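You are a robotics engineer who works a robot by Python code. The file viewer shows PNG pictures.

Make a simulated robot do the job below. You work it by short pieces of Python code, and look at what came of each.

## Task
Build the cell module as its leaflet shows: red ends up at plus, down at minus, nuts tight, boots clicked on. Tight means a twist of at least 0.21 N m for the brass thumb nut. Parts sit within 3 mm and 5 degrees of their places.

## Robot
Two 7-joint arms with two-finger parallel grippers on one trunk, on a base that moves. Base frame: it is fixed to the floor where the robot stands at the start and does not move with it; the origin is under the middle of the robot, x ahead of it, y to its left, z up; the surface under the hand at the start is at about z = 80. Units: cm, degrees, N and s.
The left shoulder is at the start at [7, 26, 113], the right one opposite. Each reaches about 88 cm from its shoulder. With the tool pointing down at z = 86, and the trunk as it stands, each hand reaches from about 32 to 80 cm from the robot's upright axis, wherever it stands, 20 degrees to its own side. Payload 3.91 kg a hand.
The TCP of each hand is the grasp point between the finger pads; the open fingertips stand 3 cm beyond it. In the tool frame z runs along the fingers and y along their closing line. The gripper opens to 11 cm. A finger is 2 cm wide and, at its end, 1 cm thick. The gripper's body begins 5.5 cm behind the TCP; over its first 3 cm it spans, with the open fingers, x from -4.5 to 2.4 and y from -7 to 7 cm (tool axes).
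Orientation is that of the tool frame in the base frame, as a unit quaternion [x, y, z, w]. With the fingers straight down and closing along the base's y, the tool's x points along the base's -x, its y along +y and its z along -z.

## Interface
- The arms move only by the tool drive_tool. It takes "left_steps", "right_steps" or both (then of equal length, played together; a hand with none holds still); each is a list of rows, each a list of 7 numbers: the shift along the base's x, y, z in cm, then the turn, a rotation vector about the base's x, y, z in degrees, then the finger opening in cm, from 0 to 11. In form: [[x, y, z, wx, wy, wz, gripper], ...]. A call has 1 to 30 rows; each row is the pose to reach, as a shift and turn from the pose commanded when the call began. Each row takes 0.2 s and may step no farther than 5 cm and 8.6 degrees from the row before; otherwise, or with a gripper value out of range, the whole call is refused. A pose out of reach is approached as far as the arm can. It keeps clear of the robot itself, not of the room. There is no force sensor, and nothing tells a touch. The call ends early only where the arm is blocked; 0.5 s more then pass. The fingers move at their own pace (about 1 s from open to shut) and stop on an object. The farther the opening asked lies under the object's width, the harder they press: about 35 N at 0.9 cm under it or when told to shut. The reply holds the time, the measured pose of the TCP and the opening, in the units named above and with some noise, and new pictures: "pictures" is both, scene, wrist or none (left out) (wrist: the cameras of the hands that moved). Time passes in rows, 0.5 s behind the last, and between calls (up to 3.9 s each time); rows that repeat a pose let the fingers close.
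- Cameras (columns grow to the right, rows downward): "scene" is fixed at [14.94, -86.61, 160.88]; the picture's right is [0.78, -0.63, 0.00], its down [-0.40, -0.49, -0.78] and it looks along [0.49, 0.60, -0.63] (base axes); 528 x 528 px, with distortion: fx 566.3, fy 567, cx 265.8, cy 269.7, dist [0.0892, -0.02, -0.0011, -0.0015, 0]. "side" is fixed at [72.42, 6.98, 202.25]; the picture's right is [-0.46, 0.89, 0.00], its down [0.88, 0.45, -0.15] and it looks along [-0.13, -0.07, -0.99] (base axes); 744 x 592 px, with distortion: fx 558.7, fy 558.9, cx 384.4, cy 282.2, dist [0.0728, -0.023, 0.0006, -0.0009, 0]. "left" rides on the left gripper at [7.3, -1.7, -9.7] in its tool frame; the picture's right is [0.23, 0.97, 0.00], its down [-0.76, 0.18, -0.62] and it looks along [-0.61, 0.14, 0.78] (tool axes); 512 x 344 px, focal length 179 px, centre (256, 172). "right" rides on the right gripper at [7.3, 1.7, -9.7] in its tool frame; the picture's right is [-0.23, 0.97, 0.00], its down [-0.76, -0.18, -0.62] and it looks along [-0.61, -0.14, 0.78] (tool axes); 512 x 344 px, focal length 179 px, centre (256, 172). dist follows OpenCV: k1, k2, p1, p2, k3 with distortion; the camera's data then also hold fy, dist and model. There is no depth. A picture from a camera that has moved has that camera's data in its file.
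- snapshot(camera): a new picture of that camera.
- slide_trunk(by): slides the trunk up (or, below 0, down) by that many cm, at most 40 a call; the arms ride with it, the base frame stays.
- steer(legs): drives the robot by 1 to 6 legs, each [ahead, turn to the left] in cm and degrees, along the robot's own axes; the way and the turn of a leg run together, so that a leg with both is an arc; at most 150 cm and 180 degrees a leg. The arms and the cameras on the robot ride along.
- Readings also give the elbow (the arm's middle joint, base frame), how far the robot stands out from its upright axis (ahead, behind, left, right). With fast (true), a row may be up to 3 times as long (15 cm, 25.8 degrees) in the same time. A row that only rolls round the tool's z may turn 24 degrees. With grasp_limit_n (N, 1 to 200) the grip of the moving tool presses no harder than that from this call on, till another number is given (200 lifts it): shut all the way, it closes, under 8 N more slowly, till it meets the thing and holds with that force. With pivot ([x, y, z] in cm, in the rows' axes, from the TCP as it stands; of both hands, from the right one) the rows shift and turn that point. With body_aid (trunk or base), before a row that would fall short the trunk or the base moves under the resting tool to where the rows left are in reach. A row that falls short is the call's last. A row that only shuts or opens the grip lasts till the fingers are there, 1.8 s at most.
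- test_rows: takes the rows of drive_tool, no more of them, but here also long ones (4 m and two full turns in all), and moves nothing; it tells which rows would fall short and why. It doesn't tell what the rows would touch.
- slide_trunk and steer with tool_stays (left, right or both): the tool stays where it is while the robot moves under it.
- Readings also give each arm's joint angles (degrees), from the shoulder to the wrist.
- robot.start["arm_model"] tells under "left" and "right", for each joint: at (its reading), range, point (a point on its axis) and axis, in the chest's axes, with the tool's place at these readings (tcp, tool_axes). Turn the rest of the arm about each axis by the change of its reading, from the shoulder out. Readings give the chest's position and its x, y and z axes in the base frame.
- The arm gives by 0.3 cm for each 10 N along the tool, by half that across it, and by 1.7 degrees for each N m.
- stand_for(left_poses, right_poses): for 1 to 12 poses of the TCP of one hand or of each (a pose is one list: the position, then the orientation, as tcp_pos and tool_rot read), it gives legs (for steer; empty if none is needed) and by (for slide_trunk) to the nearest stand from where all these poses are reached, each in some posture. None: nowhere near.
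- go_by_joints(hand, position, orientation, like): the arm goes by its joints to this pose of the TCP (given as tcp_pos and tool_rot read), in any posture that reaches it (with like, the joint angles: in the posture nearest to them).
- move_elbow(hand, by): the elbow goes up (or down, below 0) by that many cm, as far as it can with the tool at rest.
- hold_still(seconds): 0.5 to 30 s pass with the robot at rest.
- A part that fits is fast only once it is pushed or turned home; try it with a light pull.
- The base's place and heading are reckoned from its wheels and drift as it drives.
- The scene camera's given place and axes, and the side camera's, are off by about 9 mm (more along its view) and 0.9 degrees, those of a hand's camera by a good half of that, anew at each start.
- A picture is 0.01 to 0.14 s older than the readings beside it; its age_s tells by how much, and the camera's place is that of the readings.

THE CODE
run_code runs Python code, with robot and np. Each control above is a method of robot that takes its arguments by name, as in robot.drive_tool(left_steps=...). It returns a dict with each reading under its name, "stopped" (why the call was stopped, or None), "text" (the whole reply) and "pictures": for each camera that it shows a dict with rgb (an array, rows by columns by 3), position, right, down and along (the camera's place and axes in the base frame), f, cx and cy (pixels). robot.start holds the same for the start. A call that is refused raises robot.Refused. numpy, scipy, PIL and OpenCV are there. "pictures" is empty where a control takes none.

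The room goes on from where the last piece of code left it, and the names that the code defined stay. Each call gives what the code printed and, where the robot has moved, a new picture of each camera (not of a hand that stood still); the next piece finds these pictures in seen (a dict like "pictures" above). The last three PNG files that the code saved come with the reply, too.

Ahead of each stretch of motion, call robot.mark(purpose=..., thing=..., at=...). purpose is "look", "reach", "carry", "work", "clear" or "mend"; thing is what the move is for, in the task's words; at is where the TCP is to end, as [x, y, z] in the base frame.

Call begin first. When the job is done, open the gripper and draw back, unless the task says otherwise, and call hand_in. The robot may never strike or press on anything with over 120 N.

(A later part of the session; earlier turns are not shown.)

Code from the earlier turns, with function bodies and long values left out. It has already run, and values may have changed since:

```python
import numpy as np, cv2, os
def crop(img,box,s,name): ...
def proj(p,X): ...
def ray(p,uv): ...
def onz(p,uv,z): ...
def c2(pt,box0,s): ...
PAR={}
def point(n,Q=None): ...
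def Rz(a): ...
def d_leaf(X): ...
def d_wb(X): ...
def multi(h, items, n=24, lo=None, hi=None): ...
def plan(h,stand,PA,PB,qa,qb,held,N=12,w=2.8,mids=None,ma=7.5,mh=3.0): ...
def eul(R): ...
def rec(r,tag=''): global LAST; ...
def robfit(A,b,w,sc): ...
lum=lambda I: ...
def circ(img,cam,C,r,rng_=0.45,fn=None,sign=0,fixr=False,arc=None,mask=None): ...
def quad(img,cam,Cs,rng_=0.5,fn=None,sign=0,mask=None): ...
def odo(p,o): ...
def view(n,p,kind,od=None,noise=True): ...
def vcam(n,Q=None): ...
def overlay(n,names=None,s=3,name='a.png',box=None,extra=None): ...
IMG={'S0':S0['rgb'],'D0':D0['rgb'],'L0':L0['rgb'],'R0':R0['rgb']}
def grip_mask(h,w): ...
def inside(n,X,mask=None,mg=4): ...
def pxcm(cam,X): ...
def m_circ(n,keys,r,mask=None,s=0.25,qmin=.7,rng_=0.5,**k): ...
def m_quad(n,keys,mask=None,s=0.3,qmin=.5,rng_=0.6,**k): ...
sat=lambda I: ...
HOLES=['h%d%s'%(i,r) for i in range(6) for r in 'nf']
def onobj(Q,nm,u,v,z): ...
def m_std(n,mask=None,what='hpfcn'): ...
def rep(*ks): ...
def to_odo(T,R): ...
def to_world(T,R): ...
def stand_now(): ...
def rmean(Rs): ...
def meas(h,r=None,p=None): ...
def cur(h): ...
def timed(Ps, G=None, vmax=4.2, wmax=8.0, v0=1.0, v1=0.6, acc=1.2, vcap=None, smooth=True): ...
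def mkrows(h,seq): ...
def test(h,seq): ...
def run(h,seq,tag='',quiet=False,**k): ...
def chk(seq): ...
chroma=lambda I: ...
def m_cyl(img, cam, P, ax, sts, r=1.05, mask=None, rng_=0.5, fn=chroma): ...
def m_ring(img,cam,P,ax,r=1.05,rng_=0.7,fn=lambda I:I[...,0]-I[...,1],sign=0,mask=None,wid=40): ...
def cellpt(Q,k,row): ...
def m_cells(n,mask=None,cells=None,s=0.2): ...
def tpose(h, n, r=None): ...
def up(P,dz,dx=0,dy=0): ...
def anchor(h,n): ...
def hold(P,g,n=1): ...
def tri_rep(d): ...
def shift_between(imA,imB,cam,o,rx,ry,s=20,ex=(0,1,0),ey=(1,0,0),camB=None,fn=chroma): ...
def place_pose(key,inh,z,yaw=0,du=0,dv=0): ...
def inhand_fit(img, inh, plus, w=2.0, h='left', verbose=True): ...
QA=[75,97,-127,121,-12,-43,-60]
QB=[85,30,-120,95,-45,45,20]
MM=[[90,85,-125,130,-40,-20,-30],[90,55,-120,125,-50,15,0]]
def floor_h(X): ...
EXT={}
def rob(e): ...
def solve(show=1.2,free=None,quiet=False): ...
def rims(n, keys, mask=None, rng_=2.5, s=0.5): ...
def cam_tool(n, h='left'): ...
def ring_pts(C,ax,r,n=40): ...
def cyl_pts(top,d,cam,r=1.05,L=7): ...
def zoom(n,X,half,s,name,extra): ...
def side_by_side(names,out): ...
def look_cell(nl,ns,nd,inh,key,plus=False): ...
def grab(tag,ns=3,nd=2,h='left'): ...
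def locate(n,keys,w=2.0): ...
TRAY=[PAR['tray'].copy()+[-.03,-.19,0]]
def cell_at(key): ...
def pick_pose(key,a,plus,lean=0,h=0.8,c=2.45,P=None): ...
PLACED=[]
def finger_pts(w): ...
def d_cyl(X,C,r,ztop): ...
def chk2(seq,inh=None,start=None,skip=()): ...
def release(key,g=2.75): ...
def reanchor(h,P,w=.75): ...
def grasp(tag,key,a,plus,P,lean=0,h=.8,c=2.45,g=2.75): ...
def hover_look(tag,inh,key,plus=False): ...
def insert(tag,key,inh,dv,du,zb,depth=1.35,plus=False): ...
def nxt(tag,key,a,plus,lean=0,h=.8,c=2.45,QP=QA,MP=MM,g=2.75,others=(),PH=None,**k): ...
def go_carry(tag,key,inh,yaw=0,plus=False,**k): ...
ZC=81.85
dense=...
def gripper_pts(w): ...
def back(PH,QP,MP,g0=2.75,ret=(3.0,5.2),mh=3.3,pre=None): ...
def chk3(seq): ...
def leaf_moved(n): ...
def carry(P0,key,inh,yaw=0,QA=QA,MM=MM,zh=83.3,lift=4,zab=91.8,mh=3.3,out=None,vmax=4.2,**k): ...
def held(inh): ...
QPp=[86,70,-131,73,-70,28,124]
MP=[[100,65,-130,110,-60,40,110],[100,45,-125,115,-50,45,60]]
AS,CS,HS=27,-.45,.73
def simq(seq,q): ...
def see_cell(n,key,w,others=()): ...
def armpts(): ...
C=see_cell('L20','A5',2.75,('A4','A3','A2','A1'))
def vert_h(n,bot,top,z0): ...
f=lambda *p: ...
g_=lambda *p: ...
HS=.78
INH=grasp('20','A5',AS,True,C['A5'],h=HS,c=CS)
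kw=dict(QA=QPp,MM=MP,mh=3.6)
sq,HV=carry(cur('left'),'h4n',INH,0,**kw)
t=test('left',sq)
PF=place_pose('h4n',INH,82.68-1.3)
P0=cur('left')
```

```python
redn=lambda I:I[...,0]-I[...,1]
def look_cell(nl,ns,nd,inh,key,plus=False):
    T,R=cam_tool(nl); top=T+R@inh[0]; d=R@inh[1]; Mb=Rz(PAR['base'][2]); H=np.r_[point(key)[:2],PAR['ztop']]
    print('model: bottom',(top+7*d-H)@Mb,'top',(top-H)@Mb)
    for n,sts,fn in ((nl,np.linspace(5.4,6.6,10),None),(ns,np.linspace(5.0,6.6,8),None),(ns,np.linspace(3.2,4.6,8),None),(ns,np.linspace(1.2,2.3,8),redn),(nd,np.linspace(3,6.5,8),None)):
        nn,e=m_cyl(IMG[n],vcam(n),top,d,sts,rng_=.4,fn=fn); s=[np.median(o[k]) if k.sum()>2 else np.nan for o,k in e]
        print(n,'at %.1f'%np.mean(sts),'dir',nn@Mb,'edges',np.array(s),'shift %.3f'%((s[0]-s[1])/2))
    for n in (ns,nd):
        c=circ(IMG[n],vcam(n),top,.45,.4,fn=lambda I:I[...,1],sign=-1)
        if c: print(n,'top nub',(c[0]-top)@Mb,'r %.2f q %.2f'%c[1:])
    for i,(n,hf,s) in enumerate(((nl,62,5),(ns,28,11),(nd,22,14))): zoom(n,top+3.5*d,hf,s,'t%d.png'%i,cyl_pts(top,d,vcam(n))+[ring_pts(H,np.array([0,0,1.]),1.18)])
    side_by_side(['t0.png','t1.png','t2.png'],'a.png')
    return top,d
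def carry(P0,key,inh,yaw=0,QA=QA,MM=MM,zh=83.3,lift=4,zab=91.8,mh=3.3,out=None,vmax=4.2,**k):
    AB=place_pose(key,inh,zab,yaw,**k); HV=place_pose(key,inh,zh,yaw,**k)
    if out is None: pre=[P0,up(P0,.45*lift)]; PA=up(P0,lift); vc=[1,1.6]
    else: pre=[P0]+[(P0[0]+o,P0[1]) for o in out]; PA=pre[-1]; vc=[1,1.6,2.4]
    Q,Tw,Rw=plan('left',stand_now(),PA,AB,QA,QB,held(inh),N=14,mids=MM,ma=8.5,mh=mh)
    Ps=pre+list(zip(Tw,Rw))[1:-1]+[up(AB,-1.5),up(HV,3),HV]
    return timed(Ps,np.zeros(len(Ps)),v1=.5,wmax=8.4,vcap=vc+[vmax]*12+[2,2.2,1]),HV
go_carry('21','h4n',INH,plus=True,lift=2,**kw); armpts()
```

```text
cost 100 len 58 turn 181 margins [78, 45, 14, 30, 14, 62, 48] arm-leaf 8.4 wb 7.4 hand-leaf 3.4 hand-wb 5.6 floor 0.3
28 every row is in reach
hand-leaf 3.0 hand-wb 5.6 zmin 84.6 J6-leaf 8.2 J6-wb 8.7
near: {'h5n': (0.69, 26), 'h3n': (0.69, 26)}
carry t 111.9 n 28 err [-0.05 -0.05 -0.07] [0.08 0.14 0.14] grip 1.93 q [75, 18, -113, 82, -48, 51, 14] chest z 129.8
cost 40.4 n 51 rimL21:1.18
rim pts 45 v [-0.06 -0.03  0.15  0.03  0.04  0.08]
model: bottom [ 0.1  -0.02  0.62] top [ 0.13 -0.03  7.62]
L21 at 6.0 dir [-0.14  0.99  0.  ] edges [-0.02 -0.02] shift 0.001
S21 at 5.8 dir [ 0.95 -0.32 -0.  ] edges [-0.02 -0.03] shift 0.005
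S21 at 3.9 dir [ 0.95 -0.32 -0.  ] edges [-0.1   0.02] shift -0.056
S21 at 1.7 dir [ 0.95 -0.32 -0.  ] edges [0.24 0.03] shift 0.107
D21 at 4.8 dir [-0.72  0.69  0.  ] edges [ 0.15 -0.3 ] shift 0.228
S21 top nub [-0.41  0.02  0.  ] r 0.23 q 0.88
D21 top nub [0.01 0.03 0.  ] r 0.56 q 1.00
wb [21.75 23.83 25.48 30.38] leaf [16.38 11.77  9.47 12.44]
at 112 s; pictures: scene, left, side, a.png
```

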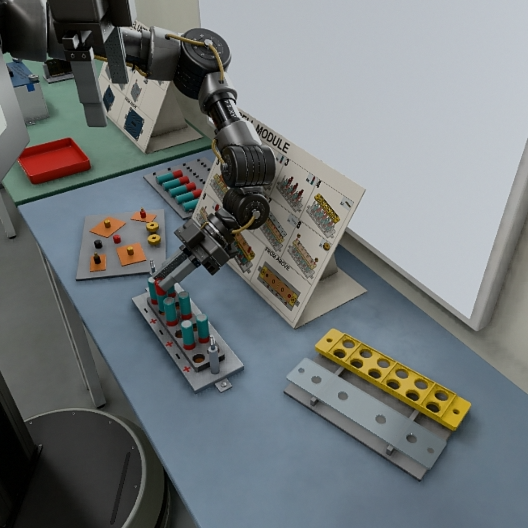

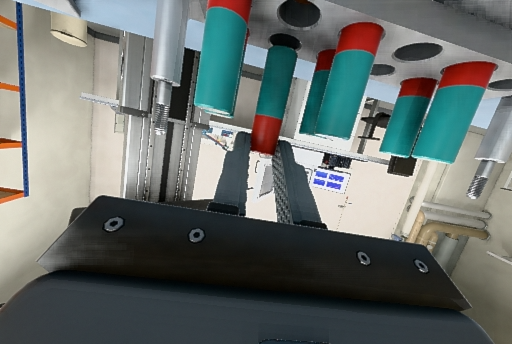

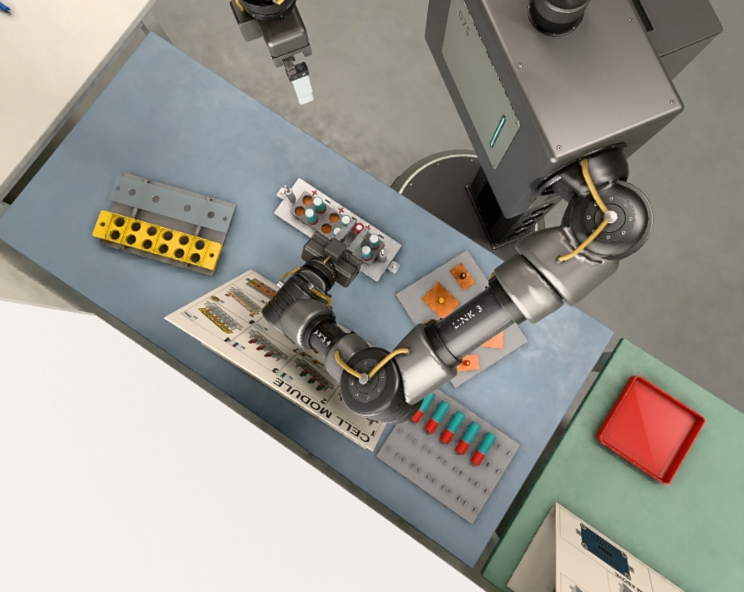

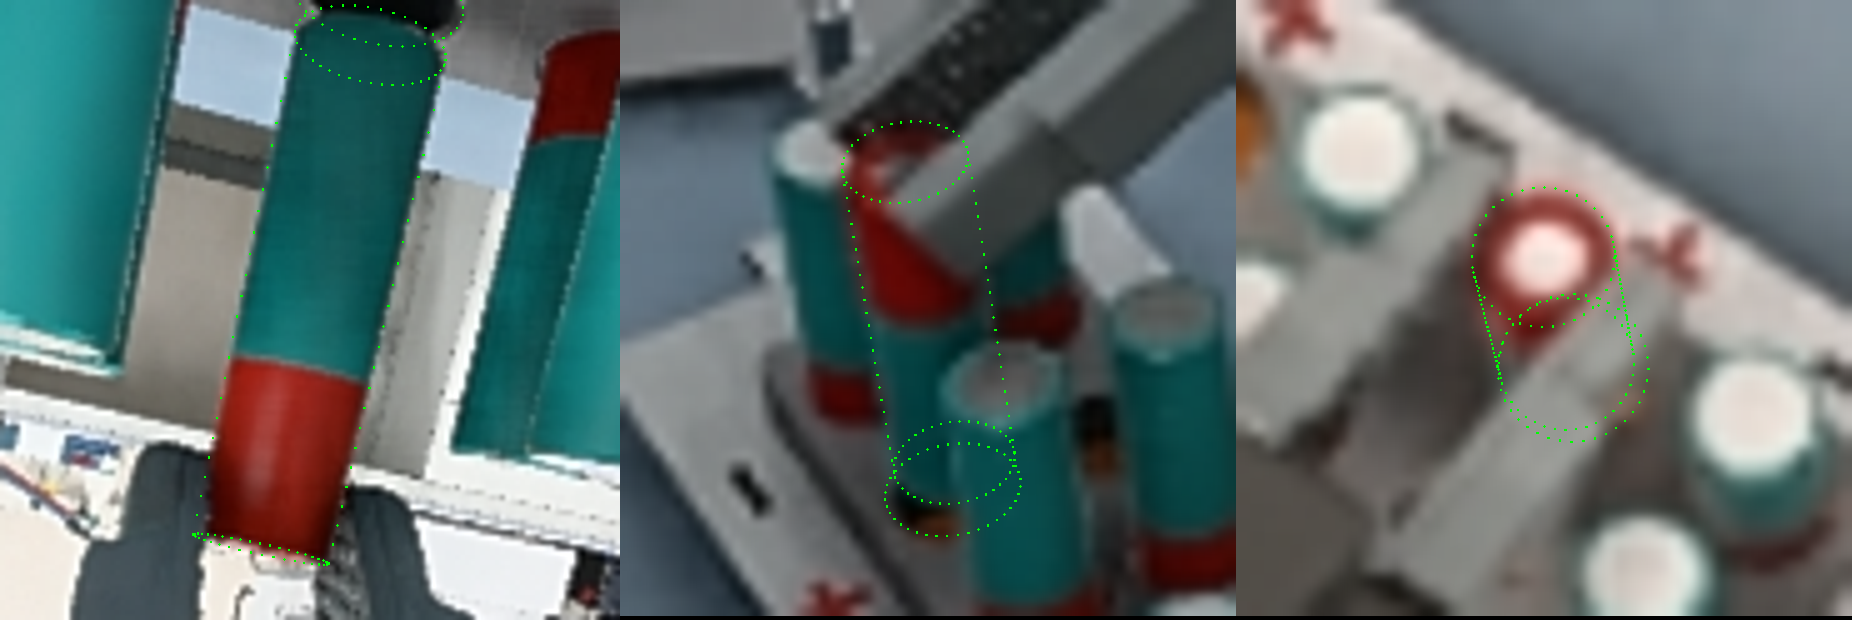

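```python
def occl_mask(n,cyls,base=None,grow=2):
    cam=vcam(n); h,w=IMG[n].shape[:2]; m=np.ones((h,w),np.uint8); z=np.array([0,0,1.])
    for top,d,r,L in cyls:
        P=np.r_[ring_pts(top,d,r,16),ring_pts(top+L*d,d,r,16)]
        if ((P-cam['position'])@cam['along']).min()<1: continue
        cv2.fillConvexPoly(m,cv2.convexHull(np.round(proj(cam,P)).astype(np.int32)),0)
    m=cv2.erode(m,np.ones((2*grow+1,2*grow+1),np.uint8))
    f=lambda uv:m[np.clip(np.round(uv[:,1]).astype(int),0,h-1),np.clip(np.round(uv[:,0]).astype(int),0,w-1)]
    return f if base is None else (lambda uv:f(uv)*base(uv))
DN=np.array([0,0,-1.])
def std_cyls(): return [(np.r_[point(k)[:2],88.2],DN,1.05,5.5) for k in PLACED]+[(np.r_[point('post%dtop'%k)[:2],87],DN,.82,5.8) for k in (0,1)]
def locate2(n,inh):
    for it in range(2):
        T,R=cam_tool(n); m=occl_mask(n,std_cyls()+[(T+R@inh[0],R@inh[1],1.05,7)],grip_mask('left',2.0),1)
        k=rims(n,[k for k in HOLES if k not in PLACED],m,2.5)
        # silhouettes of the set cells' feet
        cam=vcam(n); UV=[];KK=[];SG=[]
        for key in PLACED:
            top=np.r_[point(key)[:2],88.2]; oth=[c for c in std_cyls() if np.linalg.norm(c[0][:2]-top[:2])>.1]+[(T+R@inh[0],R@inh[1],1.05,7)]
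            mk=occl_mask(n,oth,grip_mask('left',2.0),2); sts=np.linspace(4.7,5.3,3); nn,e=m_cyl(IMG[n],cam,top,DN,sts,rng_=.3,mask=mk,fn=None)
            if e[0][1].all() and e[1][1].all() and inside(n,top+5*DN,None,25)[0]:
                a,b=np.median(e[0][0]),np.median(e[1][0])
                if abs(a+b+.05)<.12: UV.append(proj(cam,top+5*DN+nn*(a-b)/2)[0]); KK.append(key)
        if KK:
            def fn(Q,UV=np.array(UV),KK=KK):
                c=vcam(n,Q); v=ray(c,UV); D=np.array([point(k,Q) for k in KK])-c['position']; return (v[:,0]*D[:,1]-v[:,1]*D[:,0])/np.linalg.norm(v[:,:2],axis=1)/.04
            EXT['cel'+n]=fn
        solve(free=['v_'+n],quiet=(it==0))
    print('rim pts',k,'cells',KK,'v',PAR['v_'+n])
def hover_look(tag,inh,key,plus=False,new=True):
    if new: grab(tag)
    locate2('L'+tag,inh); o=look_cell('L'+tag,'S'+tag,'D'+tag,inh,key,plus); inhand_fit(IMG['L'+tag],inh,plus)
    H=np.r_[point(key)[:2],PAR['ztop']]; zoom('L'+tag,H,36,12,'b.png',cyl_pts(*o,vcam('L'+tag))+[ring_pts(H,-DN,1.18)]); return o
hover_look('21',INH,'h4n',True,False);
```

```text
cost 39.4 n 61 rimL21:1.06
rim pts 55 cells [] v [-0.08 -0.01  0.13  0.03  0.05  0.07]
model: bottom [0.12 0.01 0.63] top [ 0.15 -0.01  7.63]
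L21 at 6.0 dir [-0.14  0.99  0.  ] edges [-0.02 -0.02] shift 0.001
S21 at 5.8 dir [ 0.95 -0.32 -0.  ] edges [-0.01 -0.01] shift -0.000
S21 at 3.9 dir [ 0.95 -0.32 -0.  ] edges [-0.06  0.03] shift -0.047
S21 at 1.7 dir [ 0.95 -0.32 -0.  ] edges [0.24 0.04] shift 0.096
D21 at 4.8 dir [-0.72  0.69  0.  ] edges [ 0.2 -0.3] shift 0.249
S21 top nub [-0.43 -0.02  0.  ] r 0.24 q 0.90
D21 top nub [-0.01  0.02  0.  ] r 0.56 q 1.00
in hand: top 0.09 ring 0.0 bottom -0.08 side [-0.02 -0.02] n [-0.06 -0.99  0.12]
at 112 s; pictures: a.png, b.png
```

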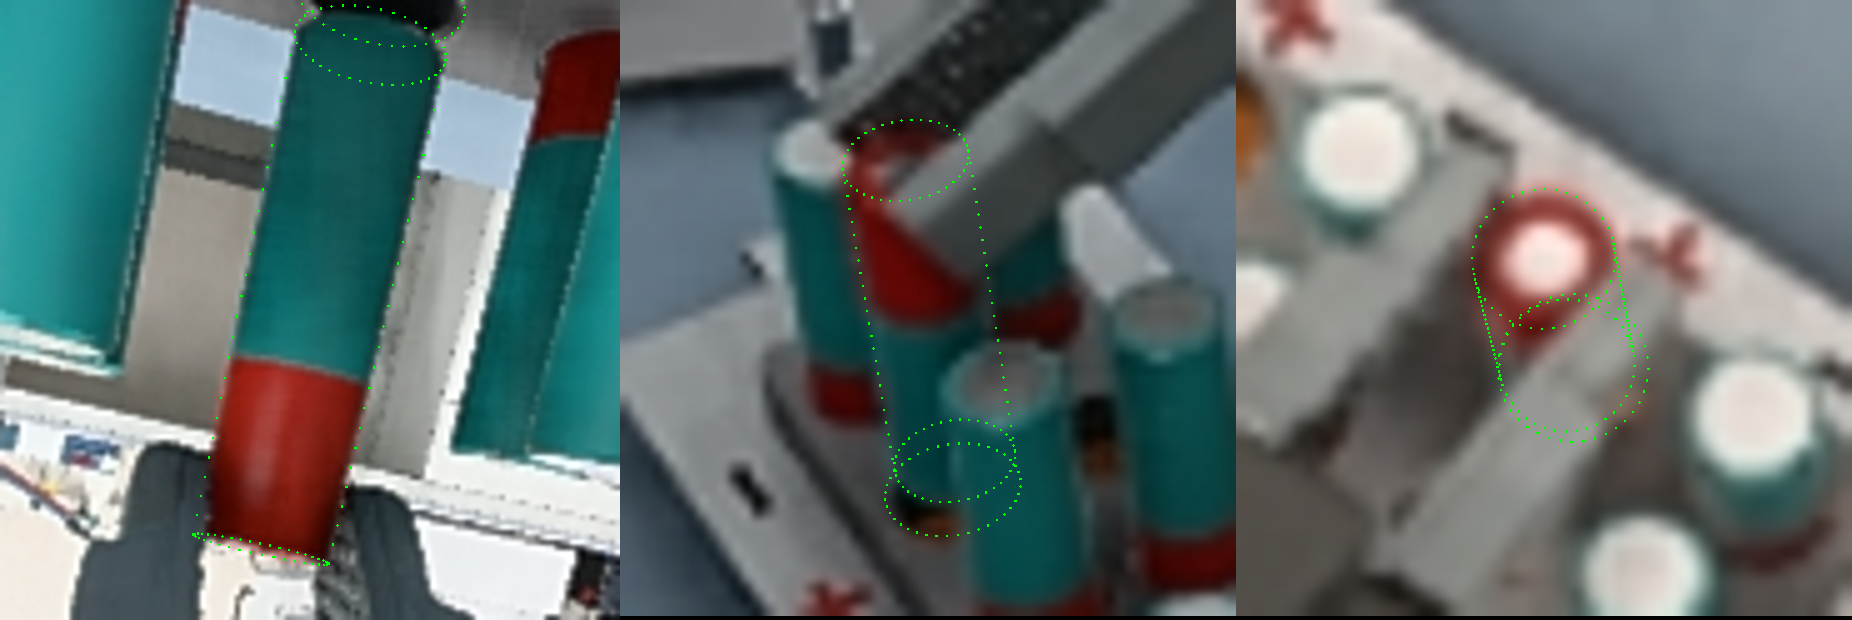

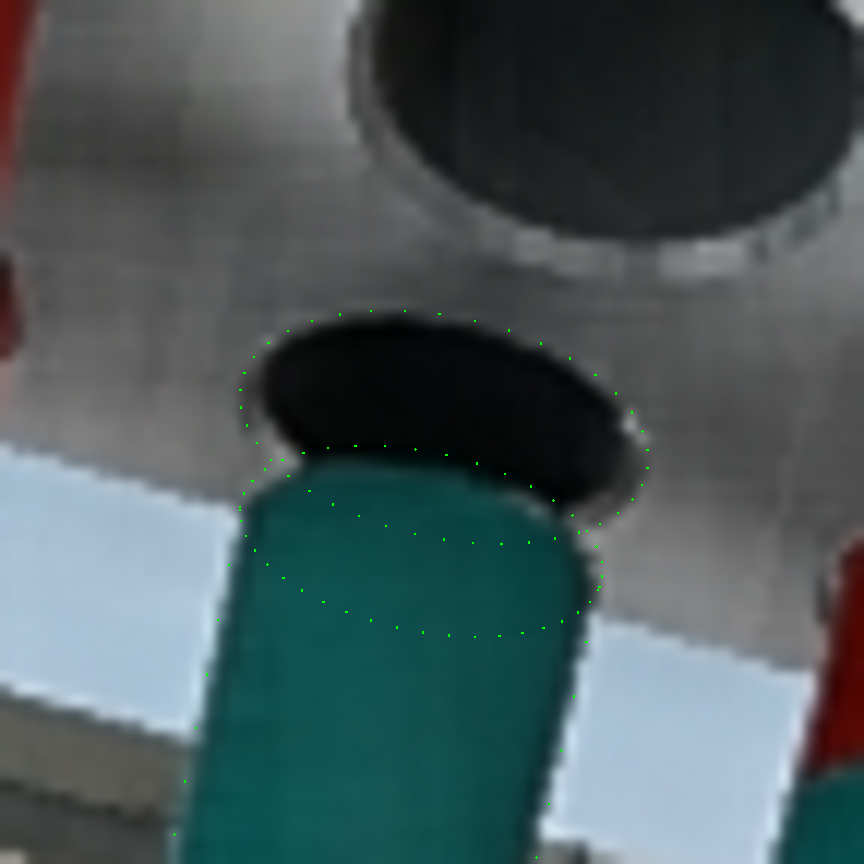

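```python
insert('21','h4n',INH,-.06,0,.63,depth=1.2,plus=True); release('h4n',2.52)
def nxt(tag,key,a,plus,lean=0,h=.8,c=2.45,QP=QA,MP=MM,g0=2.52,g=2.85,others=(),PH=None,**k):
    PK,inh=pick_pose(key,a,plus,lean,h,c); PH=PH or up(PK,3.4)
    sq=back(PH,QP,MP,g0,**k); sq=[(T,R,g0 if i<9 else g) for i,(T,R,_) in enumerate(sq)]
    t=test('left',sq); print(len(sq),t); chk(sq); chk2(sq,start=(*cur('left'),g0)); chk3(sq); simq(sq+hold(PK,0),np.array(LAST['left_joint angles']))
    if 'every row' not in t: raise RuntimeError('reach')
    robot.mark(purpose='reach',thing='cell',at=[float(x) for x in PH[0]])
    run('left',sq,'to '+key); grab(tag,0,0); return see_cell('L'+tag,key,g,others)
def back(PH,QP,MP,g0=2.75,ret=(3.0,5.2),mh=3.3,pre=None):
    P0=cur('left'); b=-P0[1][:,2].copy(); b[2]=0; b/=np.linalg.norm(b); dv=b*ret[0]+[0,0,ret[1]]
    P1=(P0[0]+dv*.5,P0[1]); P2=(P0[0]+dv,P0[1]); PE=up(PH,.8) if pre is None else (PH[0]+pre,PH[1])
    Q,Tw,Rw=plan('left',stand_now(),up(P2,1.8),PE,QB,QP,np.zeros((0,3)),N=14,mids=MP[::-1],ma=8.5,mh=mh)
    Ps=[P0,P1,P2]+list(zip(Tw,Rw))[1:-1]+([PH] if pre is None else [PE,PH])
    return timed(Ps,[g0]*len(Ps),v0=.8,v1=.6,wmax=8.4,vcap=[1,2,2.6]+[4.2]*12+([1] if pre is None else [2,1]))
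C=nxt('22','A4',AS,True,0,HS,CS,QPp,MP,ret=(.8,3.2),mh=3.6)
```

```text
insert h4n t 113.4 n 6 err [-0.05 -0.1  -0.03] [ 0.13 -0.02  0.23] grip 1.97 q [73, 17, -115, 80, -48, 52, 12] chest z 129.79
moved [-0.25 -0.06 -1.89] slip -0.00 depth 1.26
open h4n t 114.2 n 1 err [ 0.05 -0.03  0.04] [0.2  0.24 0.33] grip 2.57 q [74, 17, -115, 80, -48, 52, 12] chest z 129.8
cost 89 len 53 turn 181 margins [80, 41, 16, 31, 15, 60, 42] arm-leaf 8.3 wb 7.6 hand-leaf 3.5 hand-wb 5.6 floor 0.5
26 every row is in reach
hand-leaf 2.8 hand-wb 5.6 zmin 84.5 J6-leaf 8.3 J6-wb 8.7
near: {'h5n': (0.28, 0), 'h5f': (0.29, 0), 'h3n': (0.28, 0), 'h3f': (0.29, 0), 'h4n': (0.21, 0)}
leaf by row [ 4.2  4.7  4.8  4.6  4.4  4.4  4.2  4.2  4.1  3.8  3.7  3.3  2.7  3.   4.1  4.5  5.7  6.2  7.7  8.1  9.3 11.  12.9 14.2 14.7]
local ik end [  72.   65. -114.   69.  -71.   24.  125.] leaf 8.2 wb 6.9 err 0.0
to A4 t 120.1 n 26 err [ 0.07  0.08 -0.13] [ 0.02 -0.01  0.01] grip 2.88 q [76, 69, -112, 73, -77, 22, 126] chest z 129.76
A4 off (v,u) [0.02 0.08] dia 1.98 red end -0.048760140553425084
at 120 s; pictures: scene, left, side
```

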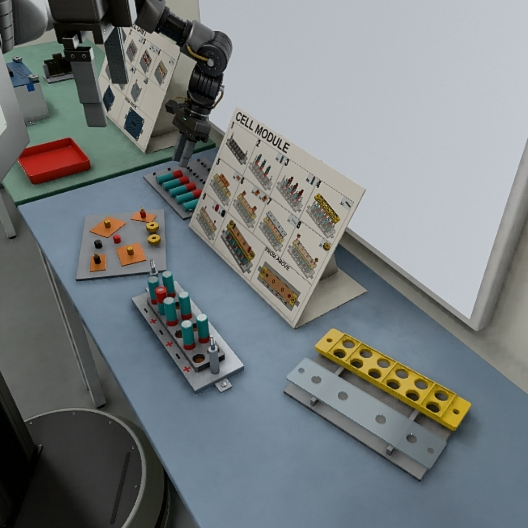

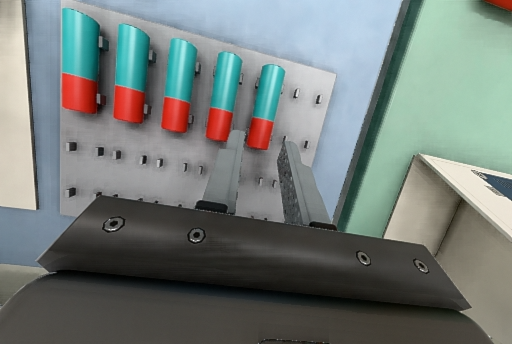

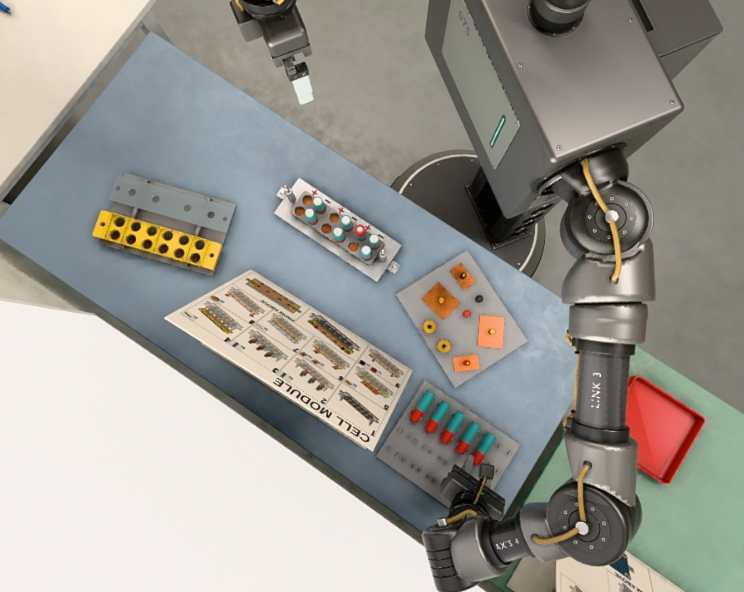

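```python
INH=grasp('22','A4',AS,True,C['A4'],h=HS,c=CS,g=2.85); go_carry('23','h2n',INH,plus=True,**kw);
```

```text
grasp A4 t 121.8 n 6 err [ 0.    0.03 -0.02] [ 0.02 -0.01  0.01] grip 1.94 q [71, 65, -114, 68, -71, 23, 125] chest z 129.96
at grasp, off aim (v,u,z) [ 0.   -0.05  0.03]
in hand: top 0.02 ring -0.04 bottom -0.13 side [ 0.   -0.03] n [-0.06 -0.99  0.12]
cost 108 len 61 turn 180 margins [79, 33, 16, 31, 16, 54, 42] arm-leaf 8.2 wb 7.6 hand-leaf 3.5 hand-wb 5.6 floor 0.4
29 every row is in reach
hand-leaf 3.0 hand-wb 5.5 zmin 82.2 J6-leaf 8.2 J6-wb 8.6
near: {'h3n': (0.69, 27), 'h1n': (0.69, 27)}
carry t 128.1 n 29 err [ 0.06 -0.2   0.11] [-0.4   0.01  0.02] grip 1.94 q [76, 6, -117, 68, -44, 60, 16] chest z 129.93
cost 44.3 n 50 rimL23:1.37
rim pts 44 cells [] v [-0.08 -0.02  0.05 -0.02  0.02  0.05]
model: bottom [ 0.   -0.14  0.7 ] top [ 0.01 -0.09  7.7 ]
L23 at 6.0 dir [-0.14  0.99 -0.01] edges [-0.03 -0.03] shift -0.004
S23 at 5.8 dir [ 0.94 -0.35  0.  ] edges [-0.32 -0.06] shift -0.127
S23 at 3.9 dir [ 0.94 -0.35  0.  ] edges [-0.12  0.03] shift -0.076
S23 at 1.7 dir [ 0.94 -0.35  0.  ] edges [-0.32  0.05] shift -0.188
D23 at 4.8 dir [-0.8  0.6 -0. ] edges [0.33 0.06] shift 0.134
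S23 top nub [-0.17 -0.07  0.  ] r 0.37 q 0.69
D23 top nub [-0.01  0.03  0.  ] r 0.54 q 1.00
in hand: top 0.1 ring 0.01 bottom -0.07 side [-0.03 -0.03] n [-0.06 -0.99  0.12]
at 128 s; pictures: scene, left, side, a.png, b.png
```

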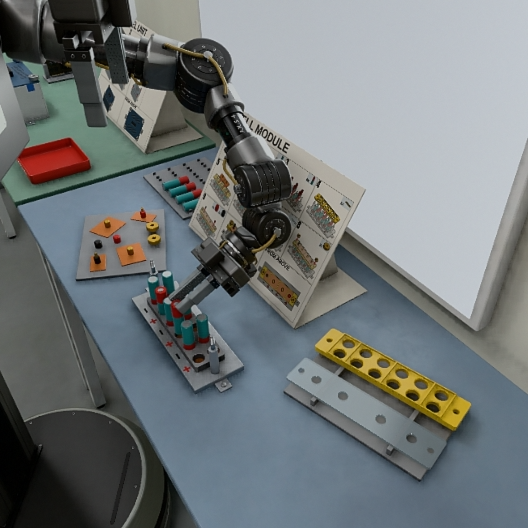

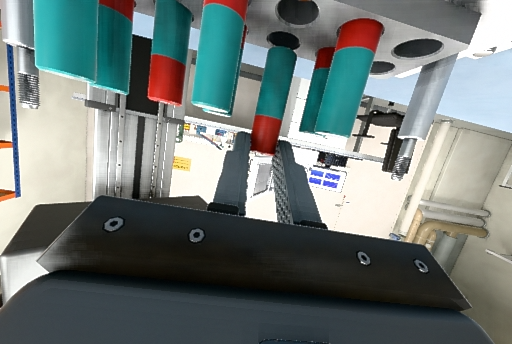

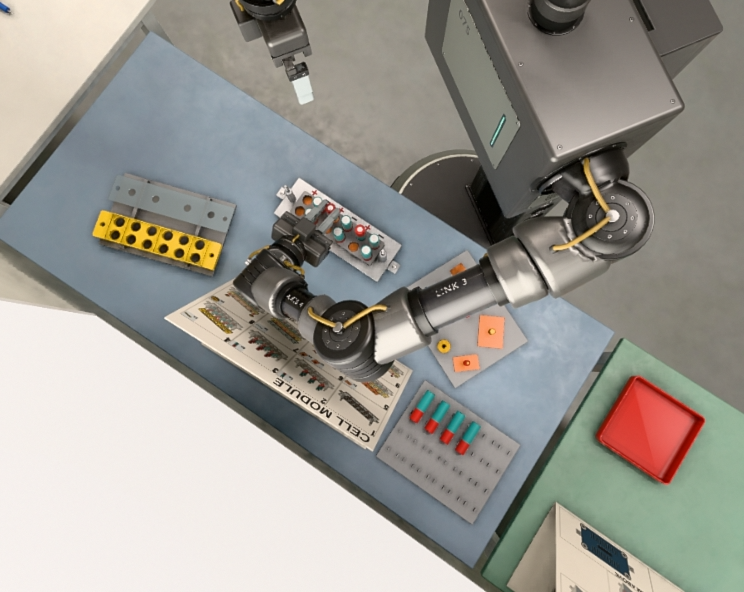

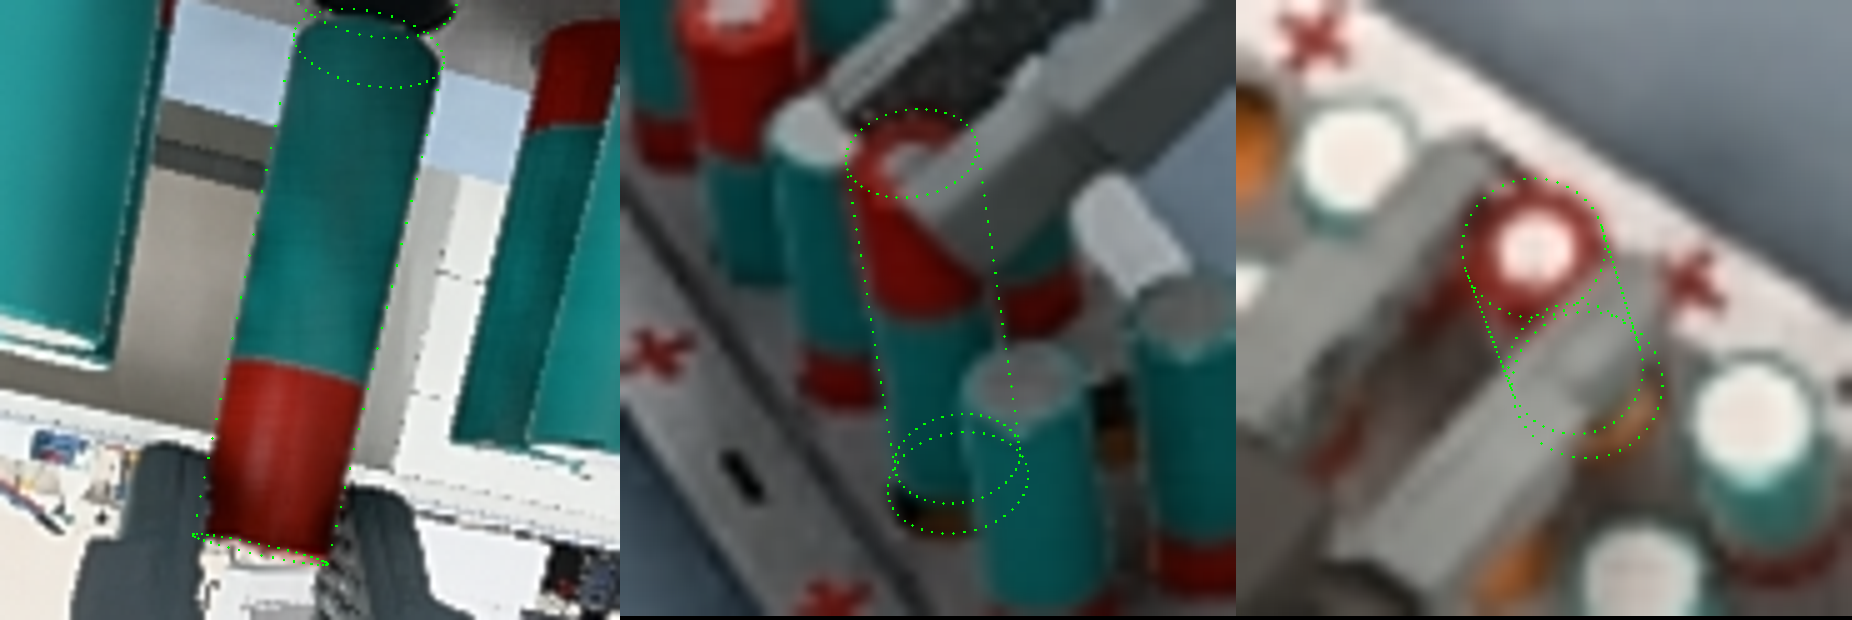

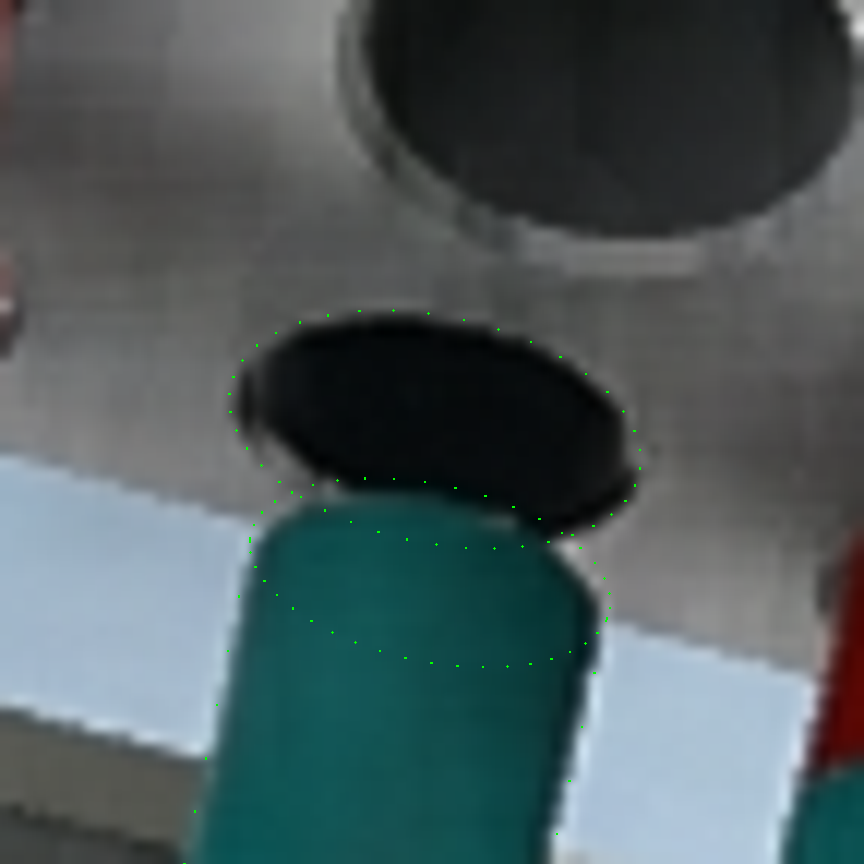

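```python
insert('23','h2n',INH,.05,.13,.70,depth=1.2,plus=True); release('h2n',2.52)
C=nxt('24','A3',AS,True,0,HS,CS,QPp,MP,ret=(.8,3.2),mh=3.6)
INH=grasp('24','A3',AS,True,C['A3'],h=HS,c=CS,g=2.85)
PF=place_pose('h0n',INH,82.68-1.2); chk2(hold(PF,2.55)*2); chk(hold(PF,2))
go_carry('25','h0n',INH,plus=True,**kw);
```

```text
insert h2n t 129.8 n 6 err [ 0.01 -0.21  0.05] [-0.34  0.01  0.12] grip 1.93 q [75, 5, -119, 64, -43, 61, 14] chest z 129.93
moved [ 0.05 -0.01 -1.91] slip 0.00 depth 1.21
open h2n t 130.6 n 1 err [ 0.02 -0.23 -0.  ] [-0.34  0.07  0.12] grip 2.59 q [75, 5, -120, 64, -43, 61, 14] chest z 129.93
cost 103 len 57 turn 181 margins [80, 31, 17, 31, 17, 52, 36] arm-leaf 8.2 wb 7.8 hand-leaf 3.5 hand-wb 5.6 floor 0.7
26 every row is in reach
hand-leaf 3.3 hand-wb 5.6 zmin 84.5 J6-leaf 8.2 J6-wb 8.7
near: {'h3n': (0.15, 0), 'h3f': (0.21, 0), 'h1n': (0.41, 0), 'h1f': (0.21, 0), 'h2n': (0.08, 0)}
leaf by row [ 4.2  4.6  4.7  4.4  4.2  4.1  4.   4.   4.   4.   4.   3.8  3.7  3.3  3.   3.7  3.8  4.4  4.4  5.5  5.6  6.9  9.  10.3 10.9]
local ik end [  71.   63. -110.   71.  -72.   22.  130.] leaf 8.2 wb 7.0 err 0.0
to A3 t 136.6 n 26 err [0.07 0.04 0.12] [-0.08  0.1   0.04] grip 2.86 q [79, 65, -116, 76, -74, 23, 132] chest z 130.03
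A3 off (v,u) [0.09 0.09] dia 1.98 red end -0.027631272234313706
grasp A3 t 138.3 n 6 err [-0.11 -0.   -0.02] [-0.11  0.1  -0.07] grip 1.95 q [74, 62, -116, 71, -70, 24, 131] chest z 130.03
at grasp, off aim (v,u,z) [-0.07 -0.05 -0.03]
in hand: top 0.06 ring 0.0 bottom -0.07 side [ 0.05 -0.04] n [-0.06 -0.99  0.12]
near: {'post0': (0.19, 0), 'h1n': (0.27, 0), 'h1f': (0.02, 0)}
hand-leaf 5.1 hand-wb 24.7 zmin 85.7 J6-leaf 9.1 J6-wb 25.6
cost 126 len 65 turn 181 margins [78, 23, 17, 30, 17, 46, 36] arm-leaf 8.3 wb 7.7 hand-leaf 3.5 hand-wb 5.5 floor 0.3
29 every row is in reach
hand-leaf 2.7 hand-wb 5.5 zmin 82.2 J6-leaf 8.2 J6-wb 8.6
near: {'h1n': (0.72, 27), 'post0': (0.76, 27)}
carry t 144.6 n 29 err [-0.1  -0.12  0.02] [-0.03 -0.11  0.19] grip 1.96 q [77, -7, -126, 49, -34, 73, 24] chest z 129.59
cost 17.2 n 28 rimL25:0.98
rim pts 22 cells [] v [-0.1   0.05  0.08  0.04  0.05  0.03]
model: bottom [ 0.08 -0.03  0.69] top [ 0.08 -0.02  7.69]
L25 at 6.0 dir [-0.14  0.99 -0.  ] edges [-0.01 -0.05] shift 0.018
S25 at 5.8 dir [ 0.93 -0.38  0.  ] edges [-0.15 -0.01] shift -0.070
S25 at 3.9 dir [ 0.93 -0.38  0.  ] edges [-0.01  0.06] shift -0.037
S25 at 1.7 dir [ 0.93 -0.38  0.  ] edges [0.19 0.06] shift 0.064
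D25 at 4.8 dir [-0.86  0.5  -0.  ] edges [ 0.3  -0.05] shift 0.170
S25 top nub [-0.24 -0.26  0.  ] r 0.46 q 0.67
D25 top nub [-0.03  0.04  0.  ] r 0.54 q 1.00
in hand: top 0.07 ring 0.0 bottom -0.08 side [-0.01 -0.04] n [-0.06 -0.99  0.12]
at 145 s; pictures: scene, left, side, a.png, b.png
```

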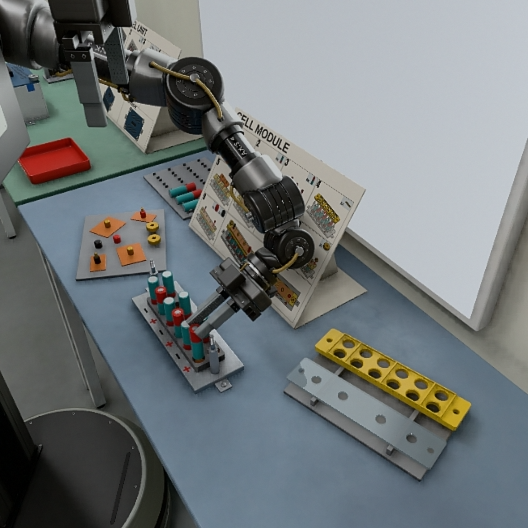

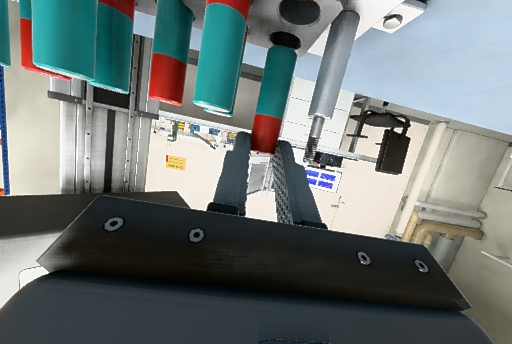

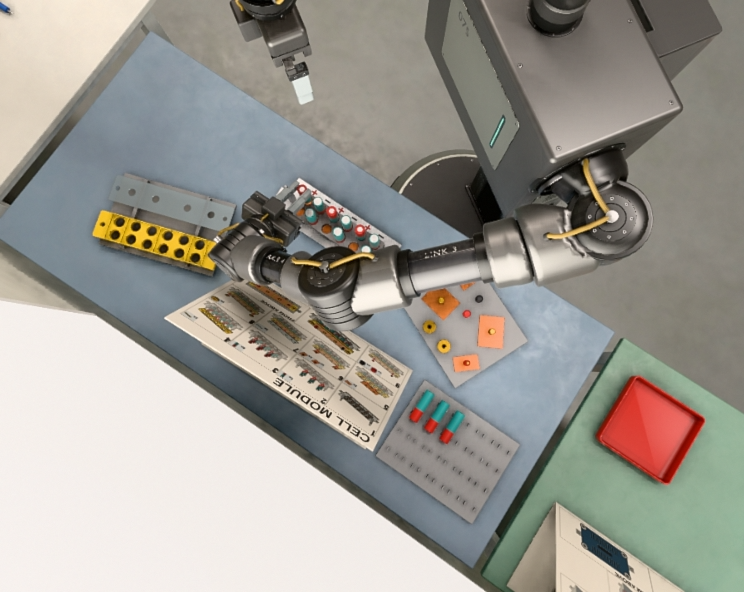

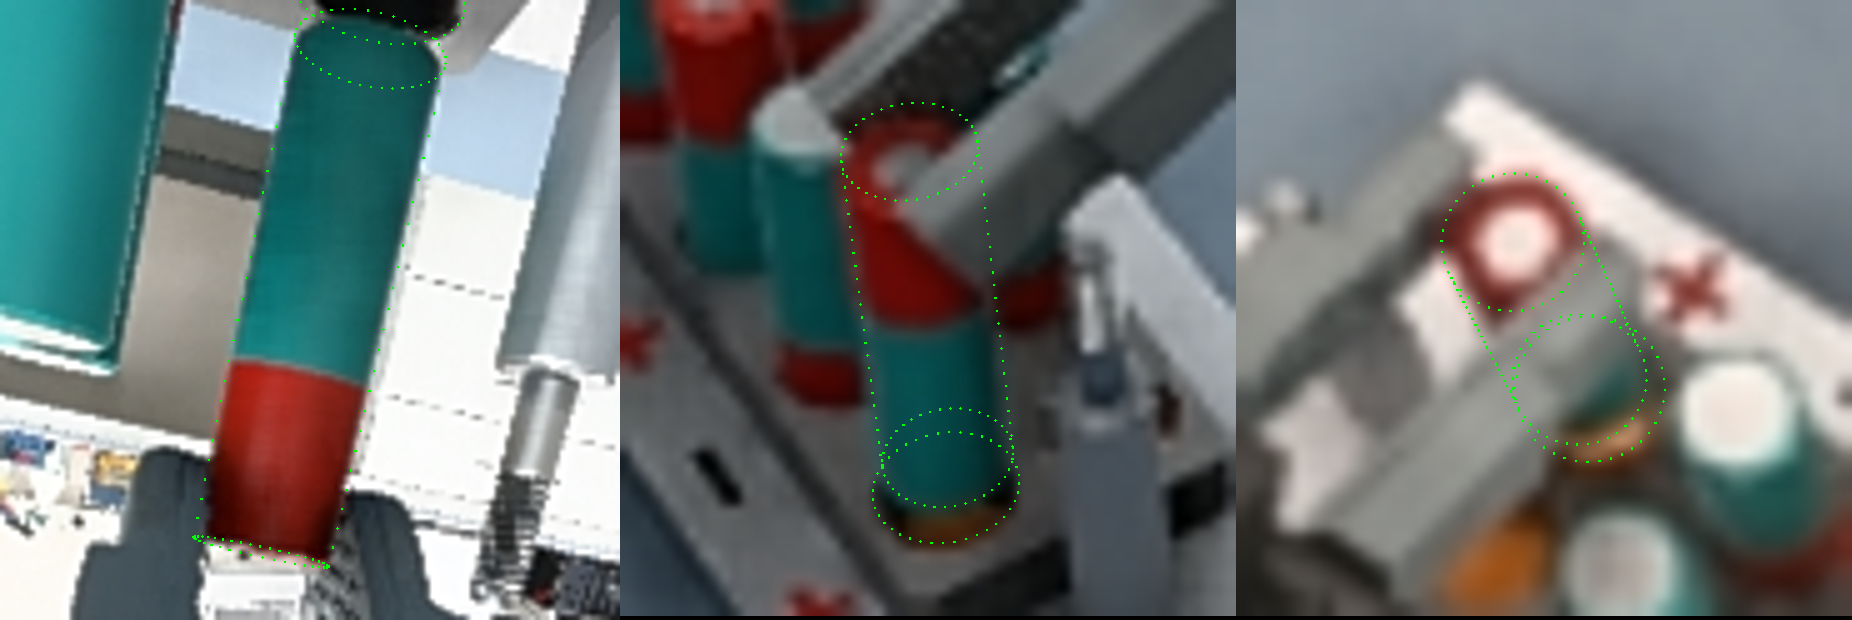

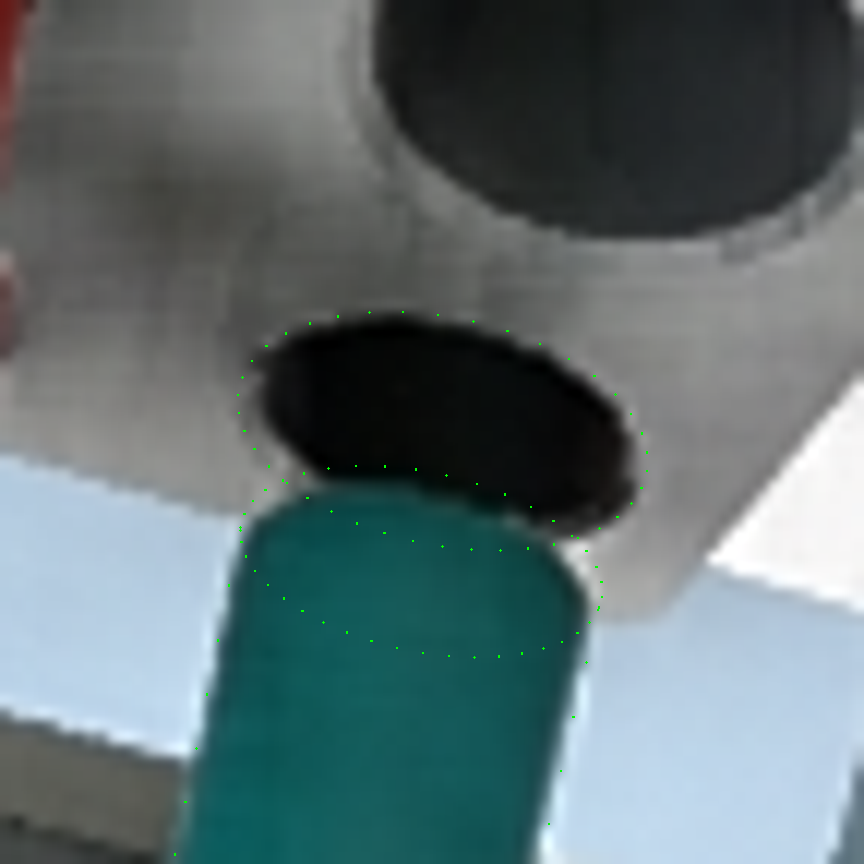

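```python
insert('25','h0n',INH,-.01,.01,.69,depth=1.2,plus=True); release('h0n',2.52)
stand=stand_now()
for a in (35,37,39):
    for key,hk,le in (('A2','h4f',0),('A1','h2f',0),('A0','h0f',0),('A0','h0f',5)):
        PK,inh=pick_pose(key,a,True,le,.8-le*.03,2.45); (qq,W),=multi('left',[(*PK,stand)],60,[20,0,-147,50,-80,-50,-100],[170,100,-60,130,0,90,170]); m=(qq[:,2]<0)&(qq[:,5]<95)&(qq[:,4]<0); qq,W=qq[m],W[m]
        PF=place_pose(hk,inh,81.4); G=PF[0]+gripper_pts(2.5)@PF[1].T
        print(a,key,le,'J3 %.0f..%.0f'%(qq[:,2].min(),qq[:,2].max()),'wb %.1f..%.1f'%(d_wb(W[:,:5]).min(1).min(),d_wb(W[:,:5]).min(1).max()),'pick leaf %.1f'%d_leaf(PK[0]+np.r_[dense,gripper_pts(3)]@PK[1].T).min(),'place cam-leaf %.1f J6-leaf %.1f'%(d_leaf(G).min(),d_leaf(PF[0]-19*PF[1][:,2])))
```

```text
insert h0n t 146.1 n 6 err [-0.07 -0.05  0.08] [-0.   -0.27  0.04] grip 1.96 q [75, -8, -128, 44, -32, 75, 23] chest z 129.59
moved [-0.15 -0.08 -1.88] slip 0.00 depth 1.19
open h0n t 147.1 n 1 err [-0.08 -0.04  0.13] [-0.   -0.27  0.04] grip 2.48 q [75, -8, -128, 44, -32, 75, 23] chest z 129.59
35 A2 0 J3 -143..-105 wb 6.6..8.7 pick leaf 7.7 place cam-leaf 1.6 J6-leaf 7.3
35 A1 0 J3 -143..-104 wb 6.7..8.9 pick leaf 4.3 place cam-leaf 1.8 J6-leaf 7.5
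35 A0 0 J3 -143..-103 wb 6.8..8.9 pick leaf 2.3 place cam-leaf 2.0 J6-leaf 7.7
35 A0 5 J3 -143..-98 wb 6.7..8.9 pick leaf 2.0 place cam-leaf 1.9 J6-leaf 7.6
37 A2 0 J3 -143..-110 wb 6.0..8.1 pick leaf 7.8 place cam-leaf 1.9 J6-leaf 7.9
37 A1 0 J3 -143..-108 wb 6.2..8.2 pick leaf 4.4 place cam-leaf 2.1 J6-leaf 8.2
37 A0 0 J3 -143..-107 wb 6.3..8.2 pick leaf 2.5 place cam-leaf 2.3 J6-leaf 8.4
37 A0 5 J3 -143..-102 wb 6.2..8.2 pick leaf 2.3 place cam-leaf 2.2 J6-leaf 8.2
39 A2 0 J3 -143..-114 wb 5.5..7.5 pick leaf 7.9 place cam-leaf 2.2 J6-leaf 8.6
39 A1 0 J3 -143..-112 wb 5.6..7.6 pick leaf 4.6 place cam-leaf 2.4 J6-leaf 8.9
39 A0 0 J3 -143..-111 wb 5.8..7.6 pick leaf 2.1 place cam-leaf 2.6 J6-leaf 9.1
39 A0 5 J3 -143..-107 wb 5.6..7.6 pick leaf 2.6 place cam-leaf 2.5 J6-leaf 8.9
at 147 s; pictures: scene, left, side
```

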